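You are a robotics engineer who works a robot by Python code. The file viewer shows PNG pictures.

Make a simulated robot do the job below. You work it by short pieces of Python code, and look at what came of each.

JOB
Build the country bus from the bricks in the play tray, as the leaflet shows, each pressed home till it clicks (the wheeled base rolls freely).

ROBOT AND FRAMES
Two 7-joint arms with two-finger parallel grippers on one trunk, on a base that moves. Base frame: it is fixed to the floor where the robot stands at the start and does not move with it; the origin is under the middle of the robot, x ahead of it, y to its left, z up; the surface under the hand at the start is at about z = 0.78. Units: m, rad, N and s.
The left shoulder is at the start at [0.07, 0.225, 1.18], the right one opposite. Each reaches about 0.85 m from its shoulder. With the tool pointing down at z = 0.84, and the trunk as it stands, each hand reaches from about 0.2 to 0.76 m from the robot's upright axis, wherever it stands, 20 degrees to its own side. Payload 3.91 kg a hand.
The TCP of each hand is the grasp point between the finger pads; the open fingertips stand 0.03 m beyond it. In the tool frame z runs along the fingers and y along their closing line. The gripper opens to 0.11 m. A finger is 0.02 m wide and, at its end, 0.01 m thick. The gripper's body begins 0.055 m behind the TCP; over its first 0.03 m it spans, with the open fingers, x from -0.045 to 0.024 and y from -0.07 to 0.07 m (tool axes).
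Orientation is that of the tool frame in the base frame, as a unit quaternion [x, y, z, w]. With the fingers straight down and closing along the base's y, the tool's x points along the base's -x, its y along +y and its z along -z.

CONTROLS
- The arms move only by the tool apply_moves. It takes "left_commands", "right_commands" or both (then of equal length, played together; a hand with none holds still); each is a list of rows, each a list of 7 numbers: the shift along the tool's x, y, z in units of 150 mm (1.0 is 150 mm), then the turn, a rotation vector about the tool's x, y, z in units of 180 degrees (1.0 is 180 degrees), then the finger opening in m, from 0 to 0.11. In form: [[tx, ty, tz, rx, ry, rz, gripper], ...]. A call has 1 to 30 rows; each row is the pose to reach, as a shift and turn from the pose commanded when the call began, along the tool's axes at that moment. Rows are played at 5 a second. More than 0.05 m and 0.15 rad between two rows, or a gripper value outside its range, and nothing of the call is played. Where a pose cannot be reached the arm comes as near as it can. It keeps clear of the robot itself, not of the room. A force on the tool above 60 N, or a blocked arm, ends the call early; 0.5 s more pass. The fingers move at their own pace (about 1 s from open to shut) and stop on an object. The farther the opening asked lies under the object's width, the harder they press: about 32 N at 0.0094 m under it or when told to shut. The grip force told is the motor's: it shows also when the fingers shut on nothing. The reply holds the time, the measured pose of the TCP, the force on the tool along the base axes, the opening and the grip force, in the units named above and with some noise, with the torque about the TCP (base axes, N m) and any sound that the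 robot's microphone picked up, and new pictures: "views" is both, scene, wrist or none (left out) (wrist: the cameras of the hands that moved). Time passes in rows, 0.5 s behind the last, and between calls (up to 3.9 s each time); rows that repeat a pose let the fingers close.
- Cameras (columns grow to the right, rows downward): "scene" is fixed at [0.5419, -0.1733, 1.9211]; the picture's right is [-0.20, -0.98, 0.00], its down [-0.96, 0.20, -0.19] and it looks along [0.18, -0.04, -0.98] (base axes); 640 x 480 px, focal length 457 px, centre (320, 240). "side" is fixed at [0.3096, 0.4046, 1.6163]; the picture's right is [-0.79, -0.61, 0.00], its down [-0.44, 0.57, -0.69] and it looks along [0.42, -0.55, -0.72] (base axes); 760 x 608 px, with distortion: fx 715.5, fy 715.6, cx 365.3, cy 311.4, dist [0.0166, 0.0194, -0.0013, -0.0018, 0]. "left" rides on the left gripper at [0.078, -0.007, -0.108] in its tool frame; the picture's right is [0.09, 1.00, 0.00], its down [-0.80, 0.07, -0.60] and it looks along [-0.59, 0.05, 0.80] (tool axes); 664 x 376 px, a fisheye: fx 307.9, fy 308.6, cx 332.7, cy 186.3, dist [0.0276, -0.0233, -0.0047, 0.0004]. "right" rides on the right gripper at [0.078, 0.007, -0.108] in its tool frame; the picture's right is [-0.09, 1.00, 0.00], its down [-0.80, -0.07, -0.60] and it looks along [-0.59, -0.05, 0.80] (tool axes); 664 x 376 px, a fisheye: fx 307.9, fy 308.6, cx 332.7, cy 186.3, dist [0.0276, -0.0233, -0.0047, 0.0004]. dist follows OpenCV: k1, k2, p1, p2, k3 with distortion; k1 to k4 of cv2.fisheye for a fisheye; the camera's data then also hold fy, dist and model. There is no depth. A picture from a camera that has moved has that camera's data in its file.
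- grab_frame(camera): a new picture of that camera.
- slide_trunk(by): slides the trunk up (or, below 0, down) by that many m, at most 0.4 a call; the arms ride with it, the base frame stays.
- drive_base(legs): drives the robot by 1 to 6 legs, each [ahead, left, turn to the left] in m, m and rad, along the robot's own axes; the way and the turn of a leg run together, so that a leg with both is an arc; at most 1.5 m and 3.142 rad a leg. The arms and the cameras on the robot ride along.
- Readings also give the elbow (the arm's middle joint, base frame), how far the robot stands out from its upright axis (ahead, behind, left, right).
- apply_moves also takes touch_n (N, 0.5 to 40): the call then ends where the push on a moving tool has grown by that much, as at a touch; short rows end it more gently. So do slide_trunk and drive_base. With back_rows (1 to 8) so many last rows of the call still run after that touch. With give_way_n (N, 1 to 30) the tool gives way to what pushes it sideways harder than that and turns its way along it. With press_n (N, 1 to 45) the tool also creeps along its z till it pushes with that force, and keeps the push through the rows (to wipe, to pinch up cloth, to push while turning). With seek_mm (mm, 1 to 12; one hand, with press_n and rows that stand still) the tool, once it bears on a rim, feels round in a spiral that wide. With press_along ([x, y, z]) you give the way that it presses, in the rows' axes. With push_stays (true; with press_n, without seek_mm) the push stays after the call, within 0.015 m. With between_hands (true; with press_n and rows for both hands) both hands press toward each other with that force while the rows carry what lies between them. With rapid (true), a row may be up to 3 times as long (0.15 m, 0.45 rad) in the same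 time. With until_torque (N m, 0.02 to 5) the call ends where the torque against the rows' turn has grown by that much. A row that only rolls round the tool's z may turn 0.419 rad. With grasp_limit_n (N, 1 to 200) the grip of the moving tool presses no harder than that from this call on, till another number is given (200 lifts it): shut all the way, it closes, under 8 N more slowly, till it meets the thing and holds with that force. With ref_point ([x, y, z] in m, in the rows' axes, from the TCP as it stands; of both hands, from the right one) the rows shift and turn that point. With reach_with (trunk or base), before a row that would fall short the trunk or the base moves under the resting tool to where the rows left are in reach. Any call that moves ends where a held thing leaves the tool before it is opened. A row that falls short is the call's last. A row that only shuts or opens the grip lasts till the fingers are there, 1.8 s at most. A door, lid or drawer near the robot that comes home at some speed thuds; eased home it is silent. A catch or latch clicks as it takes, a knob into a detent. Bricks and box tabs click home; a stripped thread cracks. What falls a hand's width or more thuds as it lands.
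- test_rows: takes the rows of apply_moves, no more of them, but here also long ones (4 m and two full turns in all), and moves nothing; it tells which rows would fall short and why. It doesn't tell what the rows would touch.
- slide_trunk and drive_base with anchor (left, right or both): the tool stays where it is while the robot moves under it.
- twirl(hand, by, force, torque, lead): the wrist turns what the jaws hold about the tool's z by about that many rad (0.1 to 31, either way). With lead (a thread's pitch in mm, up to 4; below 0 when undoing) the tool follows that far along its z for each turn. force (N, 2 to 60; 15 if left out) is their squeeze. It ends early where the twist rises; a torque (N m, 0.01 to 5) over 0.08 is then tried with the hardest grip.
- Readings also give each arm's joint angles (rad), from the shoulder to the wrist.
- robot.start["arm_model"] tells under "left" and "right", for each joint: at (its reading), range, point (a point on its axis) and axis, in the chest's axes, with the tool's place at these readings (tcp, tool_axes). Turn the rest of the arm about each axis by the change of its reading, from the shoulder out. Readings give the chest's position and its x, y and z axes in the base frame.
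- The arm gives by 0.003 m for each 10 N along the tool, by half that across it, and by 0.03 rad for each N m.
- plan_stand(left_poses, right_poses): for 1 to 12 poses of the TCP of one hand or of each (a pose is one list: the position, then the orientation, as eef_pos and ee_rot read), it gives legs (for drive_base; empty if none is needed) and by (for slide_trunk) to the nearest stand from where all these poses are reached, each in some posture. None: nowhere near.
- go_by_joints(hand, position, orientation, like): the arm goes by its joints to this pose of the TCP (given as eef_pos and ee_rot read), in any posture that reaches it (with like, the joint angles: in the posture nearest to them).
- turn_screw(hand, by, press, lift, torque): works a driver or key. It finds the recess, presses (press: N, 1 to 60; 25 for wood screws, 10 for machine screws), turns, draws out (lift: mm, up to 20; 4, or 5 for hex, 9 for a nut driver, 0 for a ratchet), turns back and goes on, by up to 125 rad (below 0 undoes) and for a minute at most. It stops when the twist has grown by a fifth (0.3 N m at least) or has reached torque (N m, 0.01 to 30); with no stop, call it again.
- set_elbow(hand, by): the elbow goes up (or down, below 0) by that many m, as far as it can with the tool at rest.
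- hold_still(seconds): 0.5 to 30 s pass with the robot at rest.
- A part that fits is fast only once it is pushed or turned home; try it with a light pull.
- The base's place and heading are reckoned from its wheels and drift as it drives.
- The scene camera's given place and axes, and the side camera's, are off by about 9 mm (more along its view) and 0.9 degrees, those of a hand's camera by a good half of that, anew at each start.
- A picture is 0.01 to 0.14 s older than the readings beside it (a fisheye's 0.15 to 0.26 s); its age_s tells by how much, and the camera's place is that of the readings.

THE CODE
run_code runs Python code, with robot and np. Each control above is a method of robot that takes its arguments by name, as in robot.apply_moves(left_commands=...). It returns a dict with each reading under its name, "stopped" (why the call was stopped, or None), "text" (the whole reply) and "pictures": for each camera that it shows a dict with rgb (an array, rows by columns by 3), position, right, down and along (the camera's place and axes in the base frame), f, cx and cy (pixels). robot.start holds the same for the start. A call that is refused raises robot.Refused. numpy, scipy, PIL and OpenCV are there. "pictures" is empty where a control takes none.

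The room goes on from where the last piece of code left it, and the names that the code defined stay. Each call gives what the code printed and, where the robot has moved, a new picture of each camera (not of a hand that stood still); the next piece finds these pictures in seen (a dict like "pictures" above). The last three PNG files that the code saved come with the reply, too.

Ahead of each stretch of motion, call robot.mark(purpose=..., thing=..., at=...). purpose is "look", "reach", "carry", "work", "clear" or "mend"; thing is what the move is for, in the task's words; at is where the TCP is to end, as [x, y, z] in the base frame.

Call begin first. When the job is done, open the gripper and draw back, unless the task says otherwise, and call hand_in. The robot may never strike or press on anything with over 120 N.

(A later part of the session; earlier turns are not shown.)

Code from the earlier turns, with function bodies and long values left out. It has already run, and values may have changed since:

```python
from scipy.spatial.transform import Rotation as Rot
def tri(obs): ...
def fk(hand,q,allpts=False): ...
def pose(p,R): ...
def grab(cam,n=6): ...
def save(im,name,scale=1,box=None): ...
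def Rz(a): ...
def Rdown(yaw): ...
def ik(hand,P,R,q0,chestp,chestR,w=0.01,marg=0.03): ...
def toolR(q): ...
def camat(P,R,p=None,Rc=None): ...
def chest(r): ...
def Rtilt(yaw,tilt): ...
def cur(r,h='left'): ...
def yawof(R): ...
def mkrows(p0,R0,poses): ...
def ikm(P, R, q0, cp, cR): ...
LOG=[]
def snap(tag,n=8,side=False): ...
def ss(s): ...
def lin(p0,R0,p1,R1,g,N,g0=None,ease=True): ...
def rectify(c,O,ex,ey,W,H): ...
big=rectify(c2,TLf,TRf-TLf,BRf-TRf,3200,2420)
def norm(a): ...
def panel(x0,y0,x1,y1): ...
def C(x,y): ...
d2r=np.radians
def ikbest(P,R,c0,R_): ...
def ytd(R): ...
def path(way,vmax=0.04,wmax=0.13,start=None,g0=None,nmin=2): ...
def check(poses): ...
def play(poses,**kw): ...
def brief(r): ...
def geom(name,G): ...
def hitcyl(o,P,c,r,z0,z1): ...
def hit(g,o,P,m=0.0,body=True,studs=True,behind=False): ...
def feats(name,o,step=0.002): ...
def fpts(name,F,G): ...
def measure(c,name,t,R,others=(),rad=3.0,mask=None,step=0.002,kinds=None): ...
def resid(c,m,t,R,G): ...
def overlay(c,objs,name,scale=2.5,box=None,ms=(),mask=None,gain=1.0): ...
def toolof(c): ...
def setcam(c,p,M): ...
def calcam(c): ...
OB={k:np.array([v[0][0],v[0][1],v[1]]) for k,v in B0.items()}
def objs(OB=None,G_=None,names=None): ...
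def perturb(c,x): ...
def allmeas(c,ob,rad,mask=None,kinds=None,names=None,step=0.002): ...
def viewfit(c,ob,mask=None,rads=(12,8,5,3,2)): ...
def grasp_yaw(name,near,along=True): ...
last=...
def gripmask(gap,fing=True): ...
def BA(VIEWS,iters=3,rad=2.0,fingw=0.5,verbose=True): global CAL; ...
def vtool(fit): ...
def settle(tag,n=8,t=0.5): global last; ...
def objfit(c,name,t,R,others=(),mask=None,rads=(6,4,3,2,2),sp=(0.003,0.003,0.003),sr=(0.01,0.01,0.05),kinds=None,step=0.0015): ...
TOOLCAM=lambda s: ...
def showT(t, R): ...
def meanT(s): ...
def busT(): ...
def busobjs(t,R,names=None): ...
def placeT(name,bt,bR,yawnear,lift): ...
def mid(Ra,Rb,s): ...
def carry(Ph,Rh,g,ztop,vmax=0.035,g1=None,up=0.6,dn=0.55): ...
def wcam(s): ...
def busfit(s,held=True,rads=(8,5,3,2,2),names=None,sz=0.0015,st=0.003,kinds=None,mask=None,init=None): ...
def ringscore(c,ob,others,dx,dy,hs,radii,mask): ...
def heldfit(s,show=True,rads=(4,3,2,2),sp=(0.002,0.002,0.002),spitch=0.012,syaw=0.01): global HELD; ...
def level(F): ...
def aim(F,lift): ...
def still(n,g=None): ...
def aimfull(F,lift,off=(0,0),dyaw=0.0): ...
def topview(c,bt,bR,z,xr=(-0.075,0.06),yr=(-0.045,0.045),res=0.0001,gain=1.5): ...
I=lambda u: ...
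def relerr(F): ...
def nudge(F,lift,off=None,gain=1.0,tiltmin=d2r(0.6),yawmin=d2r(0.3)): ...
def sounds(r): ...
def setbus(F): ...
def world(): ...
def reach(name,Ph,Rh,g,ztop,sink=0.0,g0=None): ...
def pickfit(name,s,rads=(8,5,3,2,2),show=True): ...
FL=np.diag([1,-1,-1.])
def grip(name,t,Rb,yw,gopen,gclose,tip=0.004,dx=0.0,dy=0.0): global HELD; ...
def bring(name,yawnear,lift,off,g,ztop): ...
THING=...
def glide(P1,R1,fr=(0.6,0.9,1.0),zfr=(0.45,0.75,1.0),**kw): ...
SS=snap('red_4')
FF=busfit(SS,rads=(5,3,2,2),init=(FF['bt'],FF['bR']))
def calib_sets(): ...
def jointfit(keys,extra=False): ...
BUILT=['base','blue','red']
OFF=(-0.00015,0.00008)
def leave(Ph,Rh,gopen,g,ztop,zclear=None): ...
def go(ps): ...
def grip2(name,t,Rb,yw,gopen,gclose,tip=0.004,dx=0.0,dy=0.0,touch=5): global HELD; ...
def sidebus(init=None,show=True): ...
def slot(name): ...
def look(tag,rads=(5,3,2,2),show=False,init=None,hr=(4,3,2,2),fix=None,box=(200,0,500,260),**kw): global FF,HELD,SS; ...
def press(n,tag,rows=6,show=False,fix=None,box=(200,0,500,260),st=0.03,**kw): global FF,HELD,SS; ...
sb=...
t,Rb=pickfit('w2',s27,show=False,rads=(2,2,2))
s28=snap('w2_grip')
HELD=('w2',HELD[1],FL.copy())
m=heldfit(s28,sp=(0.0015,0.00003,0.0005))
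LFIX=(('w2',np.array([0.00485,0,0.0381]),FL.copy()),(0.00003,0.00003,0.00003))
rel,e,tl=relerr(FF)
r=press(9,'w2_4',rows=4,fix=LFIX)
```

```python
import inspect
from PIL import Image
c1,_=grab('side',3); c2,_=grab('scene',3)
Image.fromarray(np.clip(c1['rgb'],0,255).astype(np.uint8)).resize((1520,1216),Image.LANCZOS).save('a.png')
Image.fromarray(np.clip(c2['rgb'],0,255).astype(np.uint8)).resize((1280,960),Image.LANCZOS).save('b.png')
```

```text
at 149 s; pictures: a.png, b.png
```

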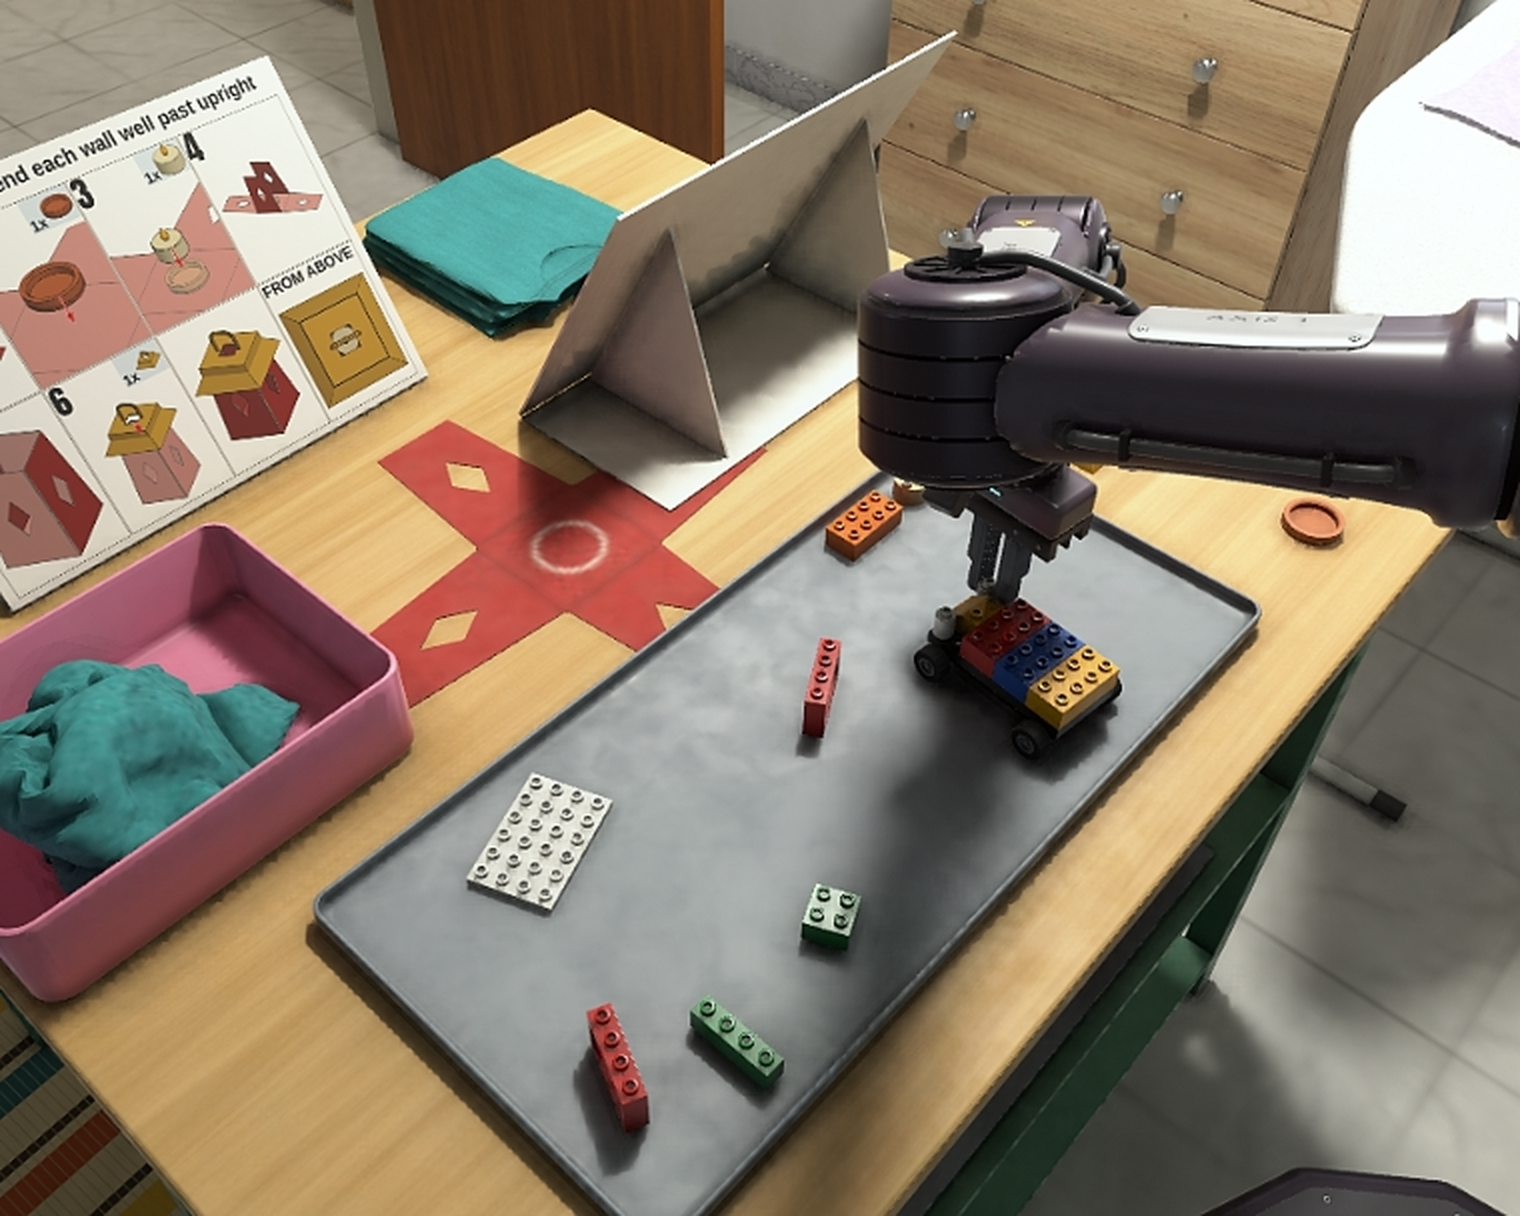

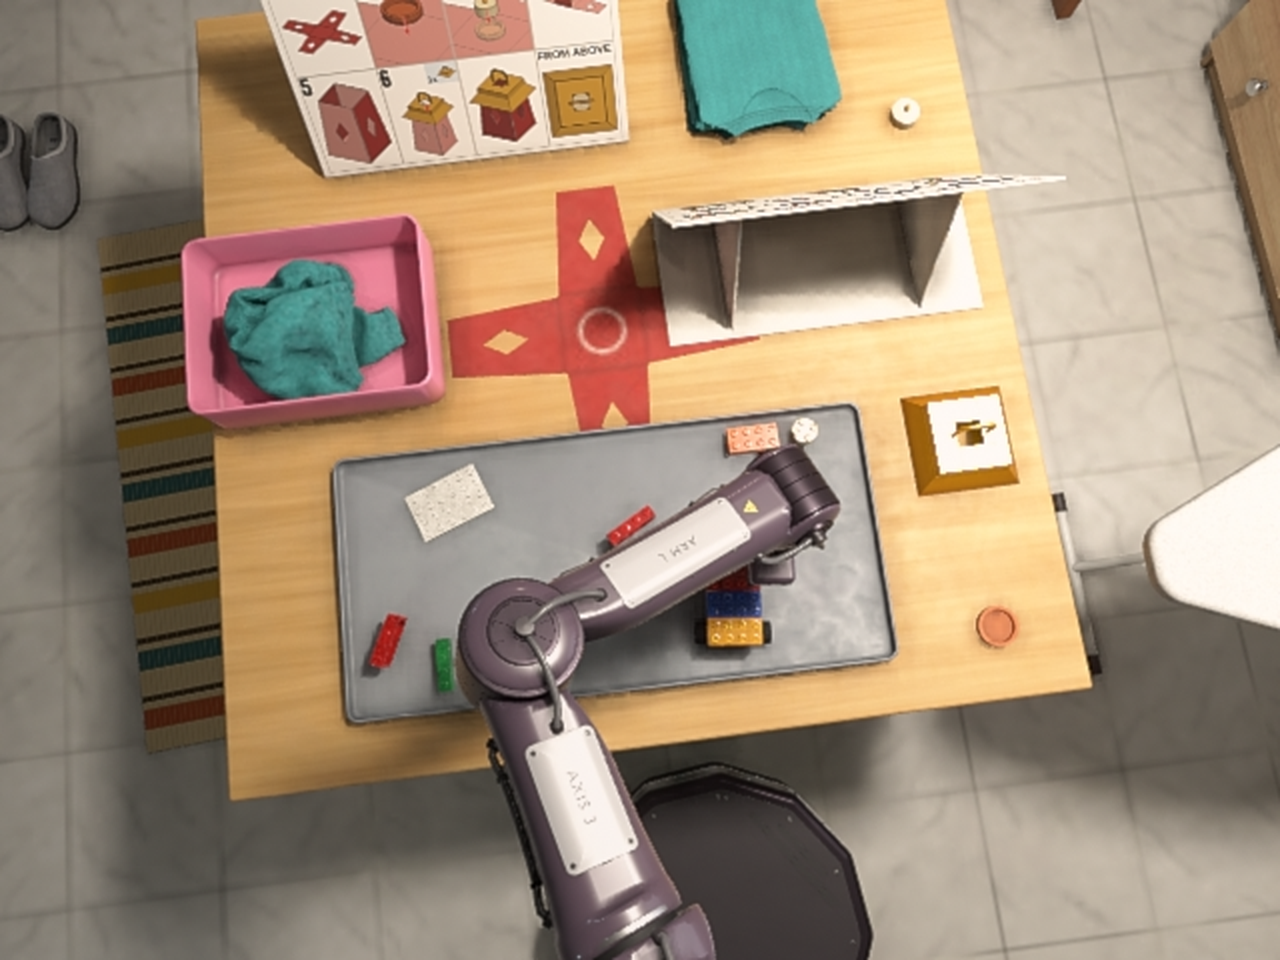

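```python
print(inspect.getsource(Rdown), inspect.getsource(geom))
BUILT.append('w2'); OB['base']=np.r_[FF['bt'][:2],yawof(FF['bR'])]
yw=grasp_yaw('g14',d2r(80)); print(np.degrees(yw), THING)
Ph=np.r_[OB['g14'][:2],0.86]; Rh=Rdown(yw)
robot.mark(purpose="reach",thing=THING['g14'],at=[float(Ph[0]),float(Ph[1]),0.82])
ps=leave(Ph,Rh,0.0205,0.076,0.89)
for p,R,g in ps: print(p.round(4),round(np.degrees(yawof(R)),1),round(g,4))
r=go(ps)
s=settle('g14_hover'); t,Rb=pickfit('g14',s)
```

```text
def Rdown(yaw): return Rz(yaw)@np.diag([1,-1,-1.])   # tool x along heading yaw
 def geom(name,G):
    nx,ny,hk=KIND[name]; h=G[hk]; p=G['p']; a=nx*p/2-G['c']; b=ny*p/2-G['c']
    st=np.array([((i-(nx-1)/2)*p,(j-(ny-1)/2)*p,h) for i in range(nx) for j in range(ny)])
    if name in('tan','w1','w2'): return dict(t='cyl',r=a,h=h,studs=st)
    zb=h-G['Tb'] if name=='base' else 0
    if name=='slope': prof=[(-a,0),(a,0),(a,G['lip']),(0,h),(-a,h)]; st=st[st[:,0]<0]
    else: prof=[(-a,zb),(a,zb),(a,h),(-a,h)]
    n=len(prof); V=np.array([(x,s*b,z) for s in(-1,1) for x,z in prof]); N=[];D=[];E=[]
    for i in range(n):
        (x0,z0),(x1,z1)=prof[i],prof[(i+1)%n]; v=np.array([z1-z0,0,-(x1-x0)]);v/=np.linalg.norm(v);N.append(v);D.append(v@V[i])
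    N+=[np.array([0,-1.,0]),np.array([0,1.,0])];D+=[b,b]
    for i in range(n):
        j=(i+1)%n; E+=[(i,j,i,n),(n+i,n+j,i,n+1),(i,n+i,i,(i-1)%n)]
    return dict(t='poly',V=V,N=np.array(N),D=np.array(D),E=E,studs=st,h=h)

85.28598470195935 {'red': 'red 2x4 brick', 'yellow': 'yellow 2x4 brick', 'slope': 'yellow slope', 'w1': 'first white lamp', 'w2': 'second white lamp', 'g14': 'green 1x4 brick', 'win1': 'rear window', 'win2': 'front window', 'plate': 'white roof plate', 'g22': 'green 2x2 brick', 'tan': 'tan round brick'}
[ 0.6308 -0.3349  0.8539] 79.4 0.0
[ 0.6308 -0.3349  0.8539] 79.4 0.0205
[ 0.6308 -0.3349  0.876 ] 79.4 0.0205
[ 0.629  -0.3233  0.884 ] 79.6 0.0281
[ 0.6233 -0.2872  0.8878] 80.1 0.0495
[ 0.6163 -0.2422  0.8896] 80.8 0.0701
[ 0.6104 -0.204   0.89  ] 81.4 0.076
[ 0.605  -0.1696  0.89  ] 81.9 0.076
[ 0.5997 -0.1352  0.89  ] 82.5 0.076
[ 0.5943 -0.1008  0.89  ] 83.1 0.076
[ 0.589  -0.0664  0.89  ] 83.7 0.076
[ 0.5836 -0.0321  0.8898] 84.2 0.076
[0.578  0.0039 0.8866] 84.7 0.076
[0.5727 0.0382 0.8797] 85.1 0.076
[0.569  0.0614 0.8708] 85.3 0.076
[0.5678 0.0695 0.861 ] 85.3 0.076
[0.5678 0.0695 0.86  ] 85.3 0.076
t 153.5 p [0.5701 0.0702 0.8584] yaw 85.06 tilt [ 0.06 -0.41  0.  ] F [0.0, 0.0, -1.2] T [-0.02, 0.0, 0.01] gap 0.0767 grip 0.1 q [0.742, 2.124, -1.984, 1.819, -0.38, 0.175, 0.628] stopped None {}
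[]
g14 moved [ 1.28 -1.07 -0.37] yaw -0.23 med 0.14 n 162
at 154 s; pictures: scene, left, side, a.png
```

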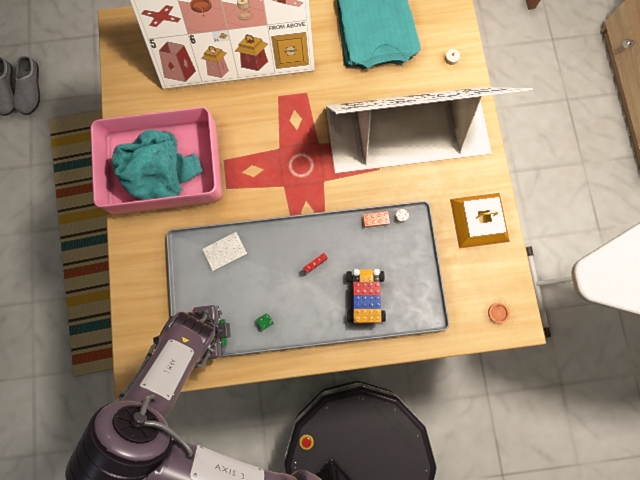

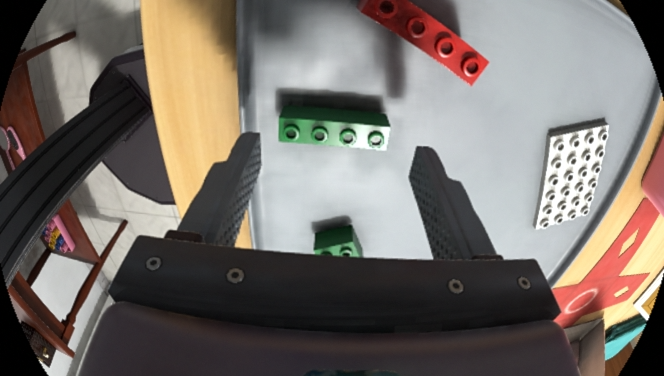

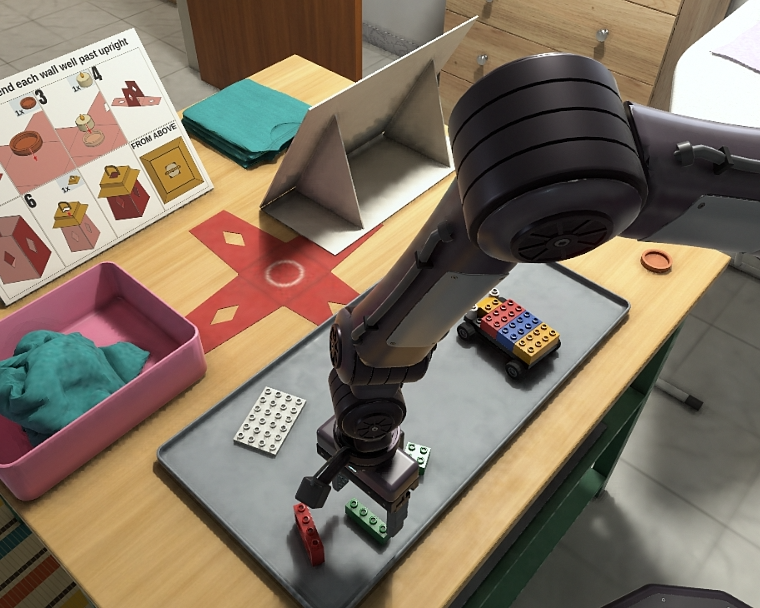

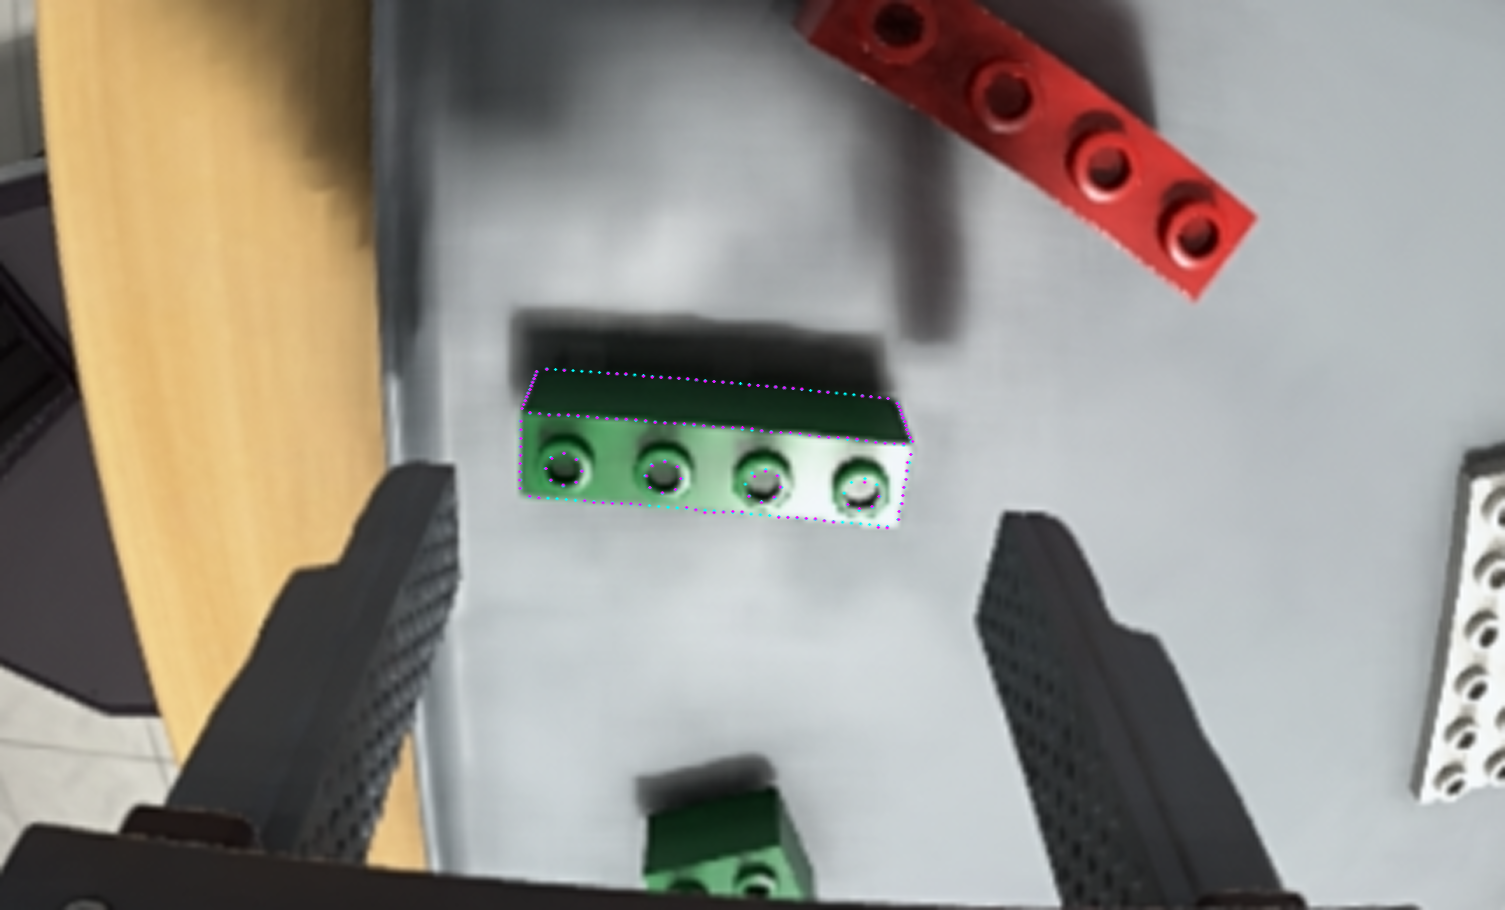

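```python
sb=sidebus()
print([ (c.get('tag'), np.degrees(yawof(c['tcp'][1])).round(0)) for c in LOG])
import os; print([f for f in os.listdir('.') if f.endswith('png')])
```

```text
side: bus at [ 0.5836 -0.2929  0.7853] -11.01
[('over1', np.float64(-5.0)), ('look1', np.float64(-5.0)), ('look1b', np.float64(-5.0)), ('back', np.float64(-67.0)), ('blue_high', np.float64(-53.0)), ('blue_hover', np.float64(-54.0)), ('blue_hover', np.float64(-54.0)), ('blue_grip', np.float64(-53.0)), ('blue_over', np.float64(-11.0)), ('blue_over2', np.float64(-11.0)), ('blue_press', np.float64(-11.0)), ('blue_rest', np.float64(-11.0)), ('blue_press', np.float64(-11.0)), ('blue_up', np.float64(-11.0)), ('blue_up2', np.float64(-11.0)), ('blue_up3', np.float64(-11.0)), ('blue_press', np.float64(-13.0)), ('blue_rest2', np.float64(-13.0)), ('blue_up4', np.float64(-10.0)), ('blue_up5', np.float64(-11.0)), ('blue_dn', np.float64(-12.0)), ('blue_dn2', np.float64(-12.0)), ('blue_press2', np.float64(-12.0)), ('blue_press2', np.float64(-12.0)), ('blue_top', np.float64(-11.0)), ('blue_top2', np.float64(-12.0)), ('red_hover', np.float64(-30.0)), ('red_over', np.float64(-11.0)), ('red_2', np.float64(-11.0)), ('red_3', np.float64(-11.0)), ('red_4', np.float64(-11.0)), ('yellow_hover', np.float64(-19.0)), ('yellow_1', np.float64(-12.0)), ('yellow_2', np.float64(-12.0)), ('yellow_3', np.float64(-11.0)), ('yellow_4', np.float64(-11.0)), ('slope_hover', np.float64(-73.0)), ('slope_1', np.float64(-11.0)), ('slope_2', np.float64(-11.0)), ('slope_3', np.float64(-11.0)), ('slope_4', np.float64(-11.0)), ('w1_hover', np.float64(15.0)), ('w1_grip', np.float64(2.0)), ('w1_1', np.float64(79.0)), ('w1_2', np.float64(79.0)), ('w1_3', np.float64(79.0)), ('w1_4', np.float64(79.0)), ('w2_hover', np.float64(85.0)), ('w2_grip',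 np.float64(86.0)), ('w2_1', np.float64(79.0)), ('w2_2', np.float64(79.0)), ('w2_3', np.float64(79.0)), ('w2_4', np.float64(79.0)), ('g14_hover', np.float64(85.0))]
['start_scene.png', 'start_side.png', 'a.png', 'c.png', 'start_right.png', 'start_left.png', 'b.png']
at 154 s; pictures: b.png
```

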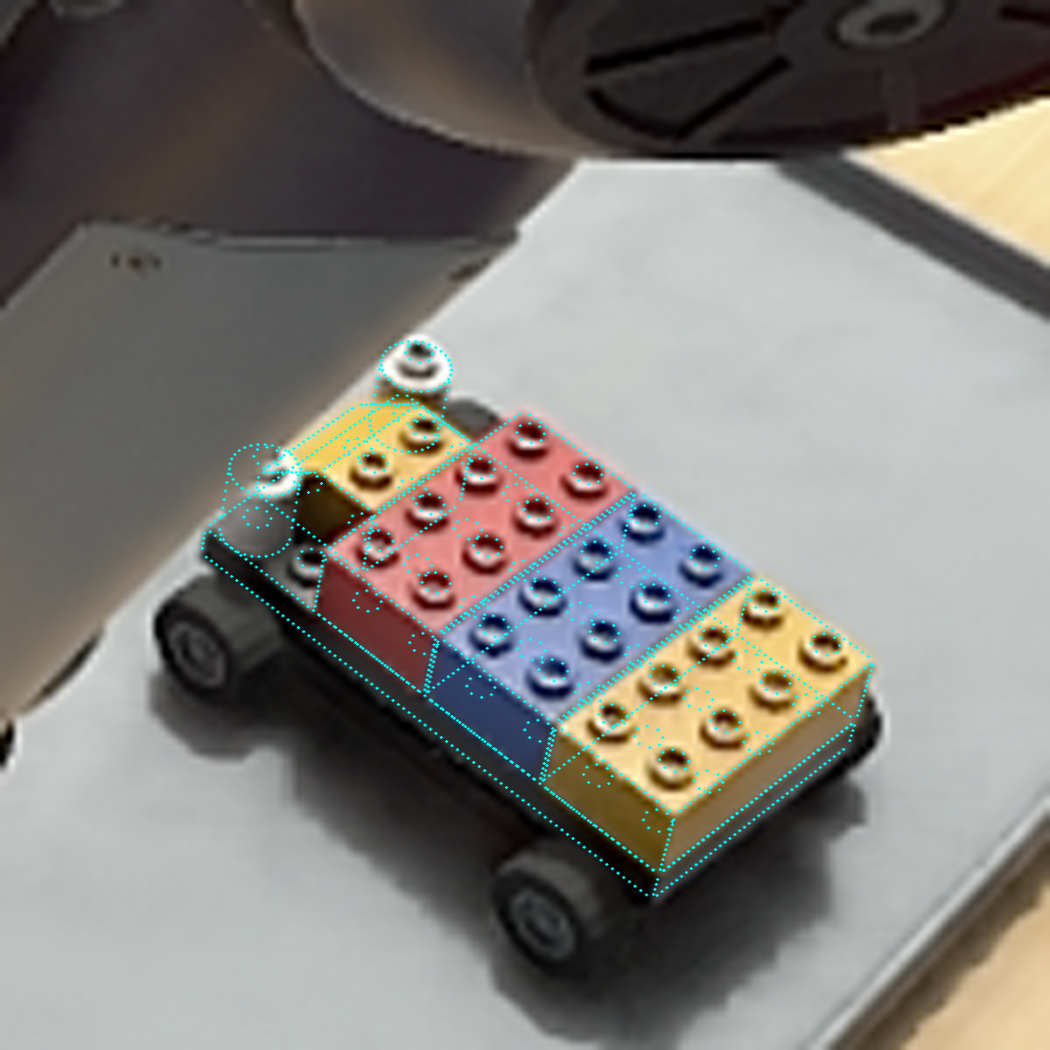

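```python
print(big.shape)
a=norm(big); print(a.shape,a.dtype,a.min(),a.max())
I_=Image.fromarray(np.clip(a,0,255).astype(np.uint8)); I_=I_.resize((1800,int(I_.height*1800/I_.width)),Image.LANCZOS); I_.save('c.png')
```

```text
(2420, 3200, 3)
(2420, 3200, 3) float32 0.0 255.0
at 154 s; pictures: c.png
```

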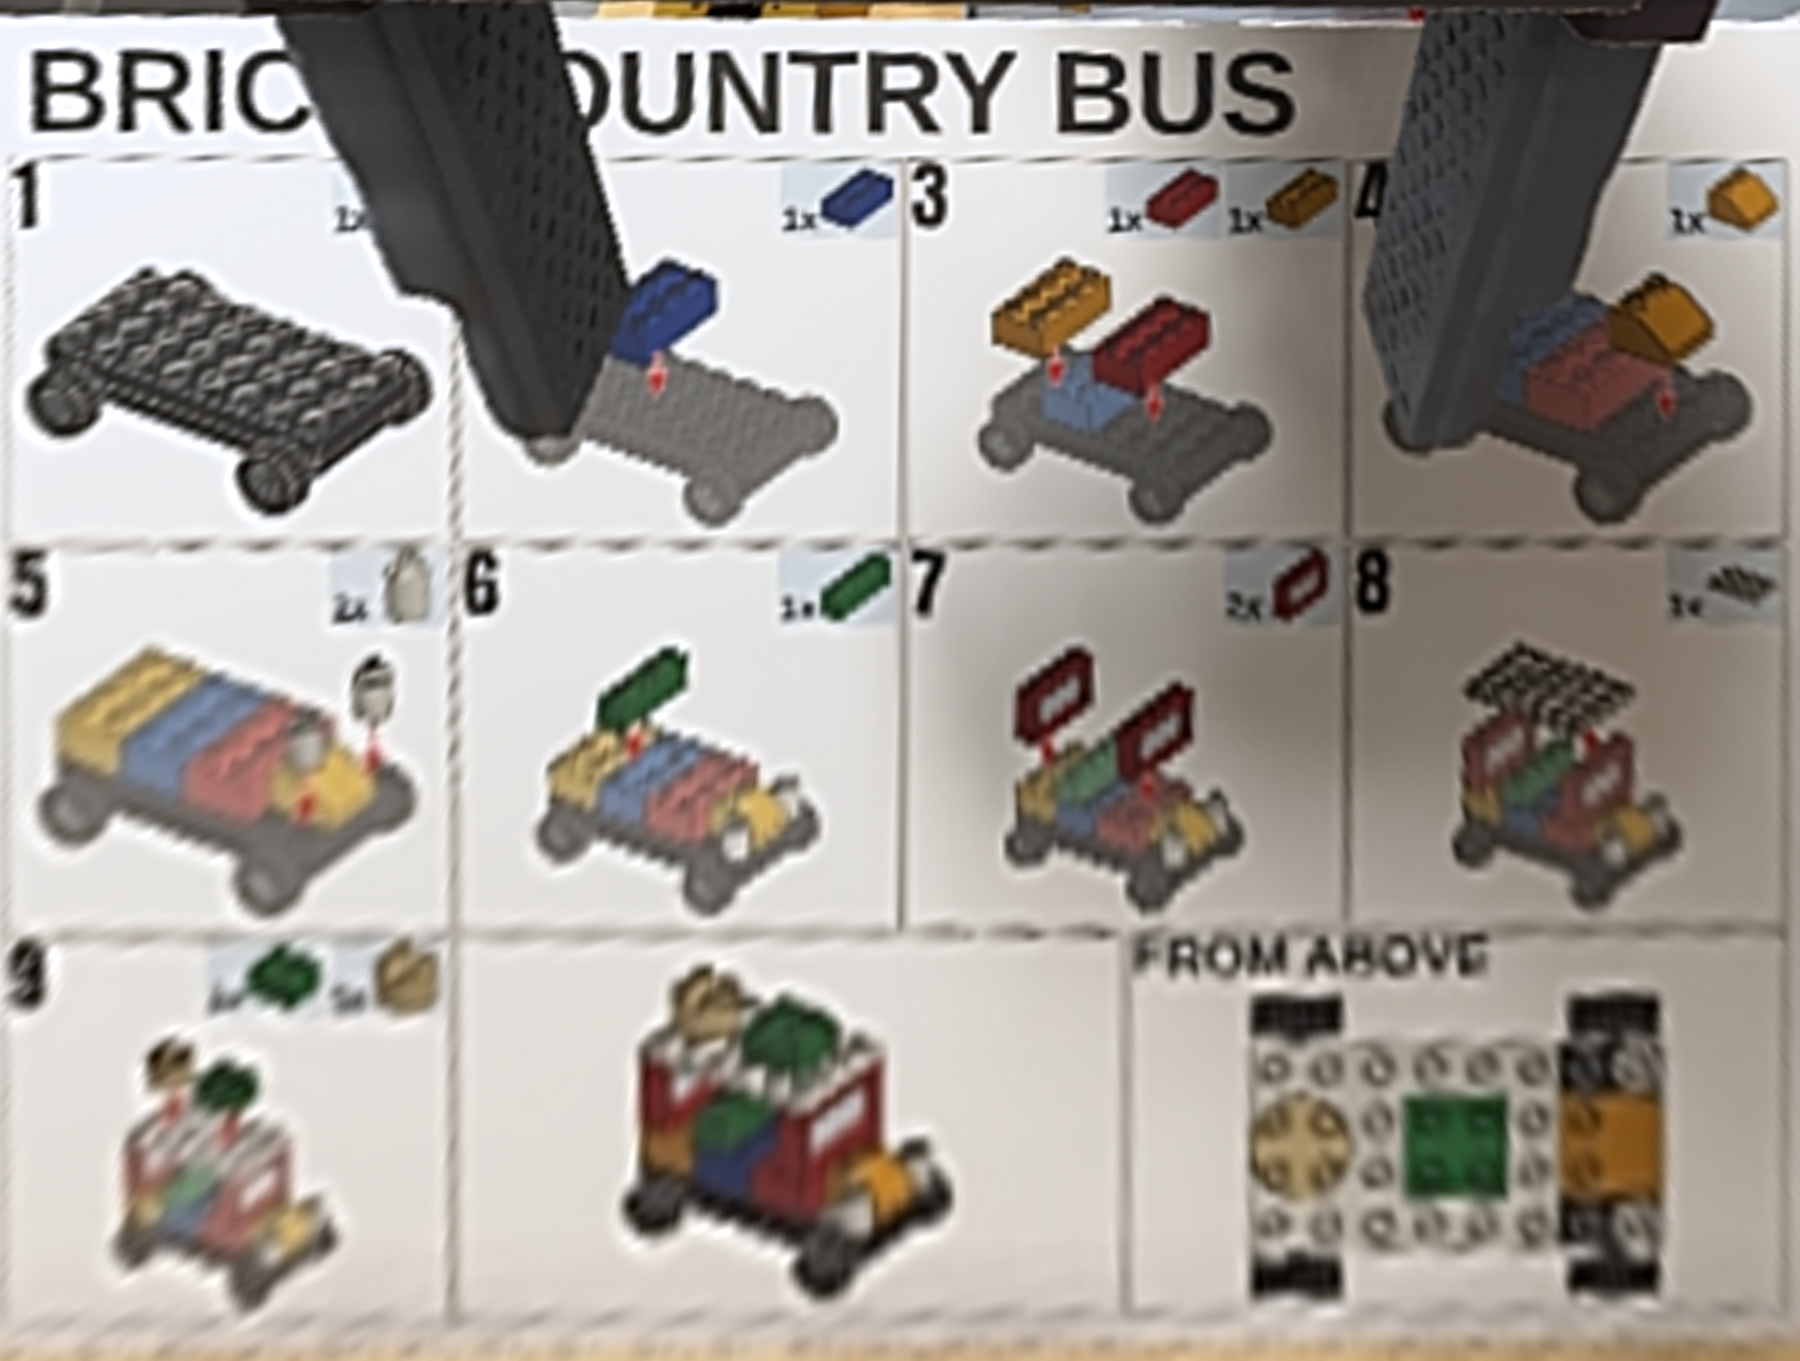

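```python
OB['base']=np.r_[sb[0][:2]+[-0.001,-0.002],yawof(sb[1])]
yw=grasp_yaw('g14',d2r(85))
r=grip('g14',t,Rb,yw,0.076,0.05,tip=0.004)
if r['left_finger_gap']>0.058:
    r=bring('g14',d2r(-11),0.015,(0,0),0.05,0.90)
    look('g14_1',rads=(7,5,3,2,2),show=True)
```

```text
t 155.9 p [0.5678 0.0673 0.8191] yaw 85.22 tilt [ 0.18  0.48 -0.  ] F [-0.1, -0.5, -0.5] T [-0.03, -0.03, 0.01] gap 0.063 grip 32.3 q [0.775, 1.998, -2.089, 1.744, -0.297, 0.133, 0.668] stopped None {}
[]
t 160.2 p [ 0.5588 -0.2894  0.8841] yaw -10.78 tilt [-0.23  0.02  0.  ] F [-0.1, 0.7, -0.3] T [0.01, 0.01, 0.01] gap 0.063 grip 31.9 q [0.628, 1.457, -1.031, 1.95, -1.223, -0.232, -0.326] stopped None {}
[]
F [0.2, -0.21, -0.19] []
held t(mm) [ 0.39 -0.03 34.33] yaw 89.99 tilt 0.02 0.44 med 0.2 sd [0.07 0.13 0.23]
bus shift [-1.56  0.77 -0.1 ] [ 0.01 -0.23 -0.18] sd [0.1  0.12 0.13] n {'base': 13, 'blue': 56, 'red': 139, 'yellow': 44, 'slope': 45, 'w2': 12} med 0.12
held - slot (bus axes, mm) [ 1.33 -0.89 13.9 ] yaw 0.31 tilt [0.19 0.62]
at 161 s; pictures: scene, left, side, a.png
```

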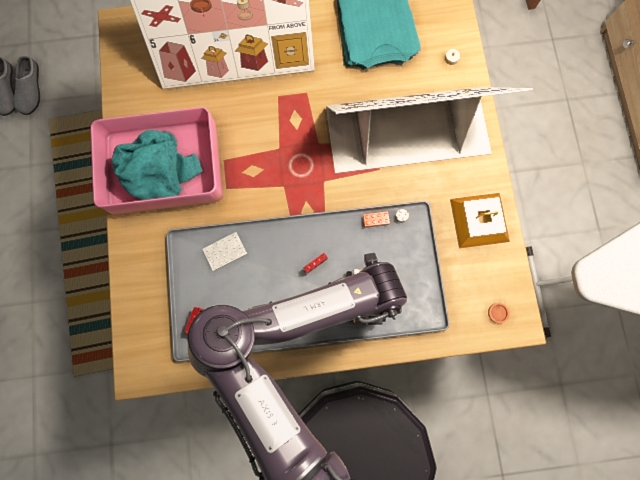

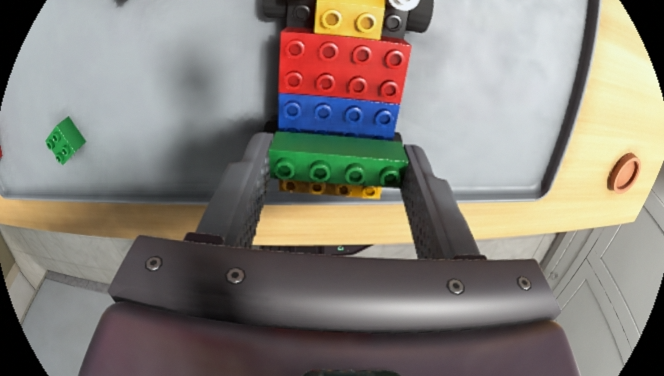

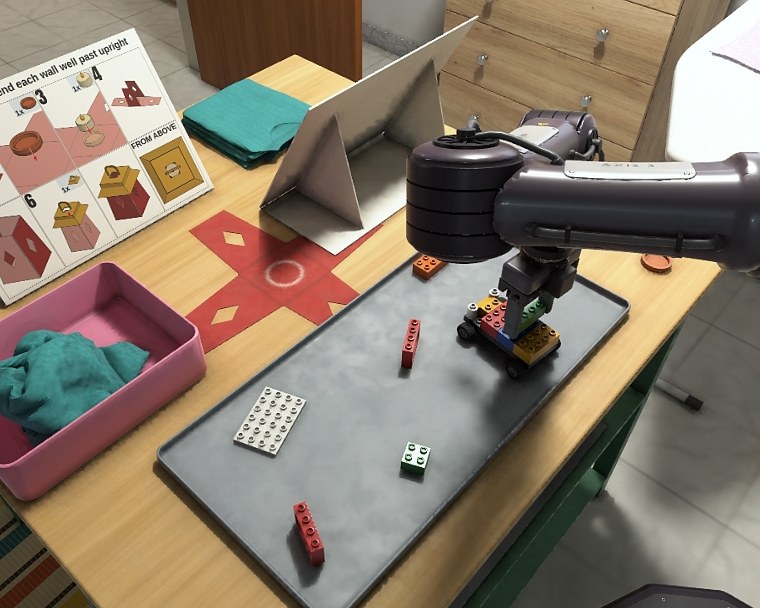

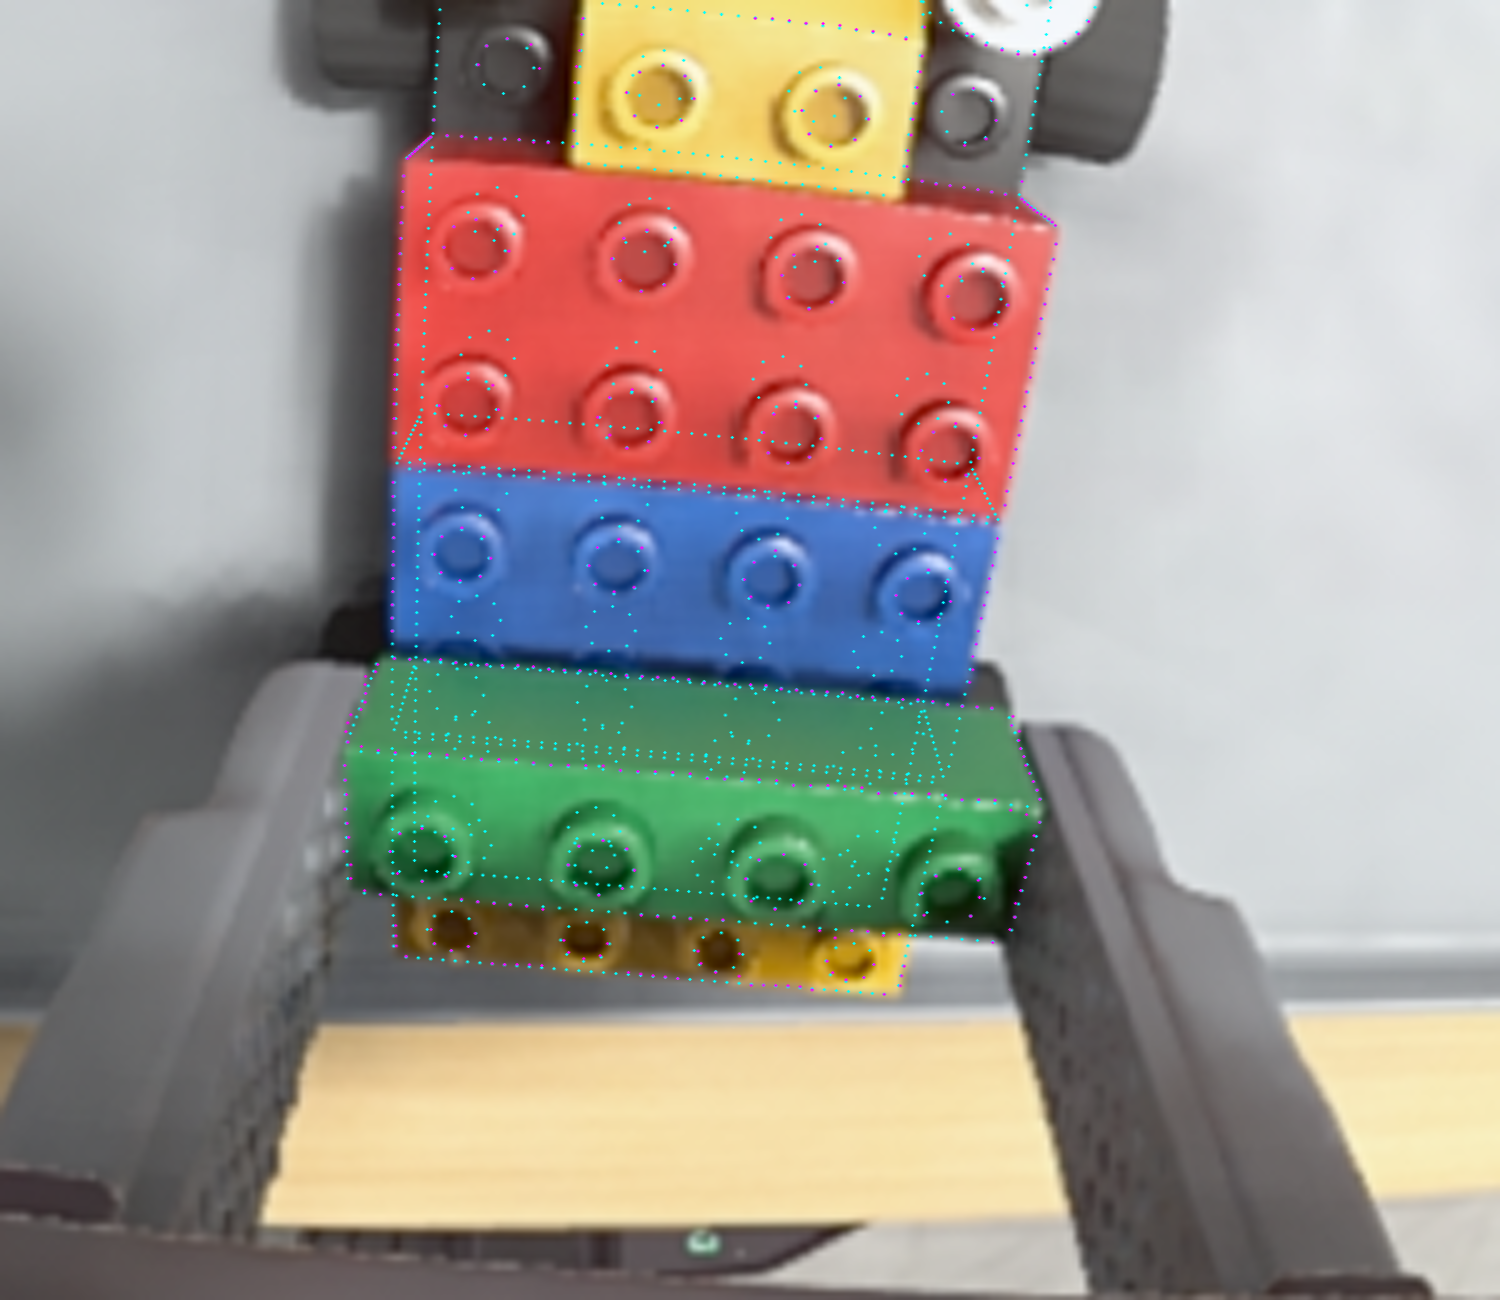

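```python
print(OFF)
glide(*nudge(FF,0.0072))
look('g14_2',init=(FF['bt'],FF['bR']))
```

```text
(-0.00015, 8e-05)
F [0.05, -0.03, 0.11] []
held t(mm) [ 1.27  0.39 32.55] yaw 89.97 tilt 0.06 1.32 med 0.22 sd [0.07 0.14 0.25]
bus shift [ 0.8  -1.08 -0.21] [ 0.05 -0.1   0.08] sd [0.1  0.12 0.12] n {'base': 13, 'blue': 54, 'red': 138, 'yellow': 55, 'slope': 36, 'w2': 9} med 0.12
held - slot (bus axes, mm) [ 0.55 -0.09  9.38] yaw -0.2 tilt [0.2  1.64]
at 162 s; pictures: scene, left, side
```

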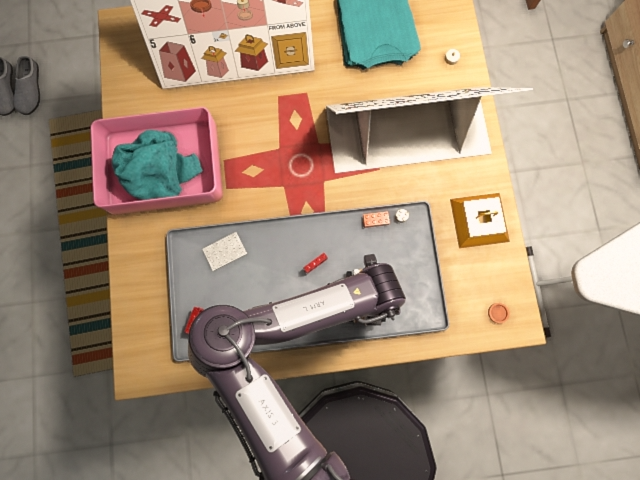

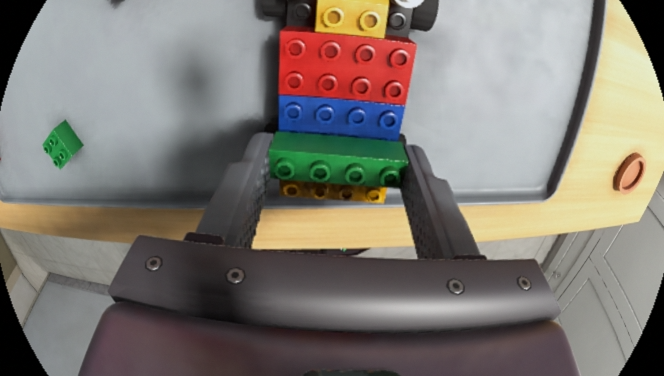

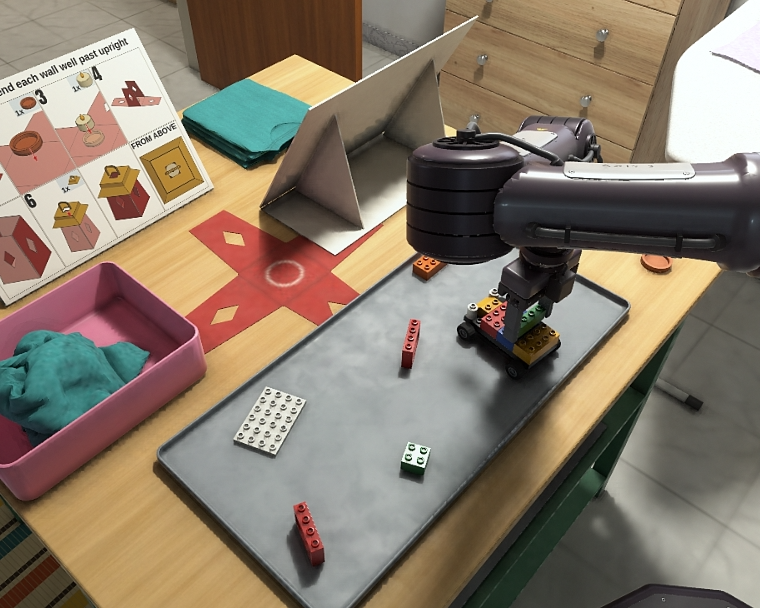

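```python
s1=[c for c in LOG if c['tag']=='g14_1'][-1]
H0=('g14',np.array([0.0004,0.0,0.0342]),np.diag([1,-1,-1.])@Rz(np.pi/2))
for s_ in (s1,SS):
    HELD=H0; m=heldfit(s_,spitch=0.008,sp=(0.002,0.0003,0.0002),rads=(3,2,2))
H1=HELD
FF=busfit(SS,rads=(3,2,2),init=(FF['bt'],FF['bR']))
overlay(FF['c'],[FF['ob'][-1]],'a.png',8,(250,100,430,220),ms=[m],gain=1.4)
print(cur(last)[0], Rot.from_matrix(Rdown(yawof(FF['R'])).T@FF['R']).as_rotvec()*57.3)
```

```text
held t(mm) [ 0.44 -0.03 34.27] yaw 89.99 tilt 0.02 0.31 med 0.19 sd [0.07 0.09 0.15]
held t(mm) [ 0.44  0.   34.26] yaw 89.90 tilt 0.03 0.27 med 0.2 sd [0.07 0.09 0.14]
bus shift [0.04 0.03 0.02] [ 0.03 -0.05  0.  ] sd [0.1  0.12 0.12] n {'base': 13, 'blue': 54, 'red': 138, 'yellow': 55, 'slope': 36, 'w2': 9} med 0.12
held - slot (bus axes, mm) [-0.28  0.31  7.68] yaw -0.28 tilt [0.21 0.64]
[ 0.5579 -0.2898  0.8777] [-0.0861  0.0114  0.    ]
at 162 s; pictures: a.png
```

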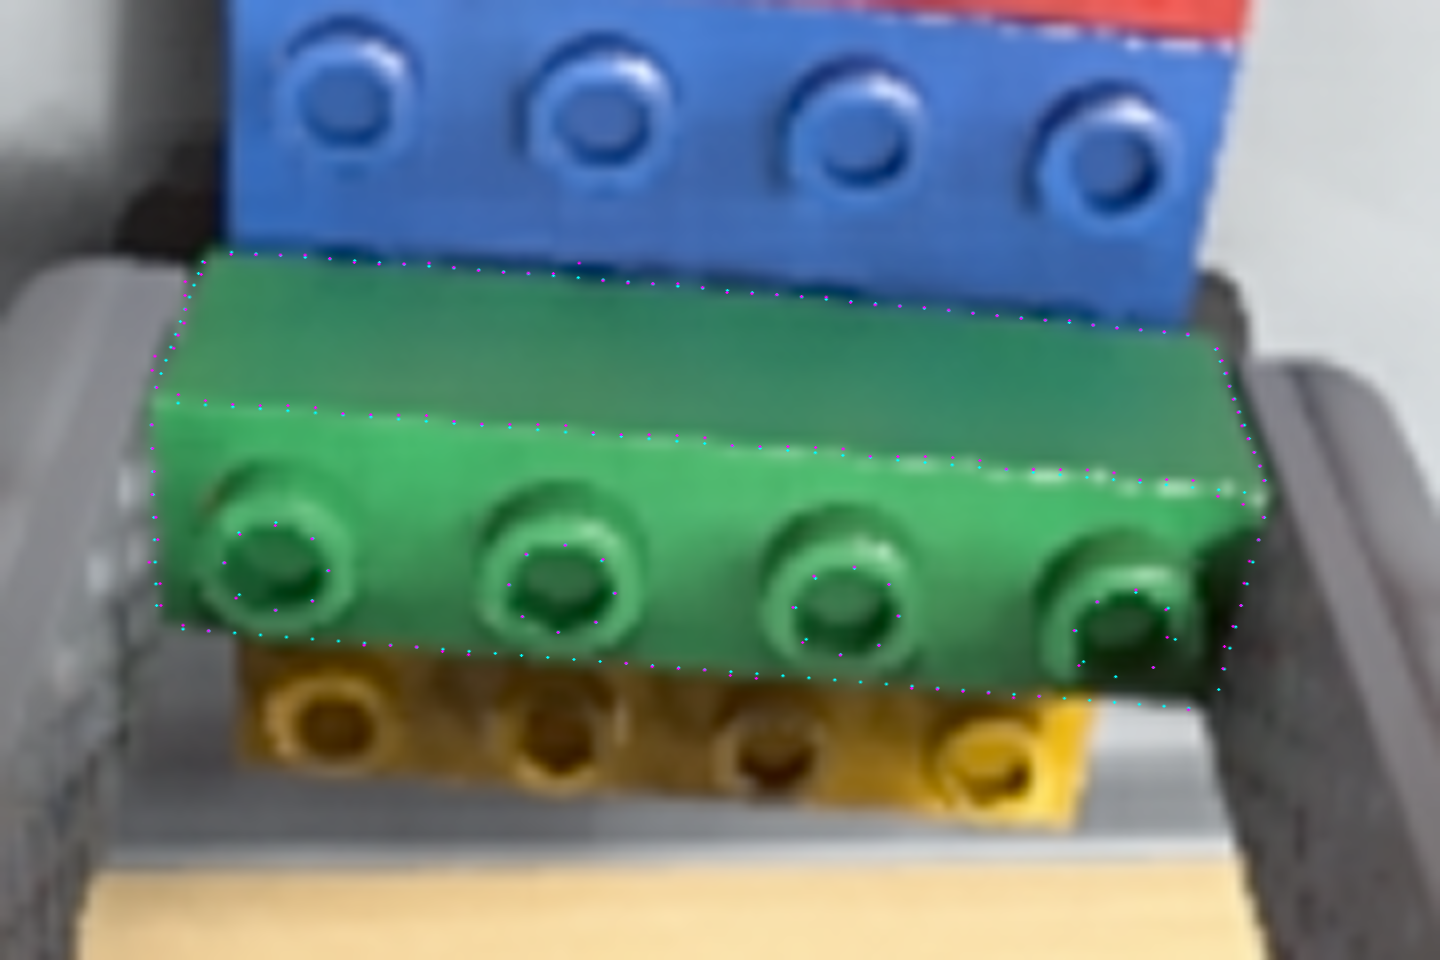

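```python
FIX=(H1,(0.001,0.0003,0.0002))
glide(*nudge(FF,0.0025),fr=(1,1),zfr=(0.45,1))
look('g14_3',init=(FF['bt'],FF['bR']),fix=FIX,hr=(3,2,2))
```

```text
F [0.32, 0.64, 3.49] []
held t(mm) [ 0.29 -0.01 34.26] yaw 89.98 tilt 0.04 0.85 med 0.16 sd [0.07 0.09 0.15]
bus shift [-0.4  -0.65 -0.62] [ 0.04 -0.02  0.13] sd [0.09 0.12 0.12] n {'base': 14, 'blue': 50, 'red': 138, 'yellow': 62, 'slope': 41, 'w2': 9} med 0.11
held - slot (bus axes, mm) [0.18 0.05 3.53] yaw -0.25 tilt [0.07 1.19]
at 163 s; pictures: scene, left, side
```

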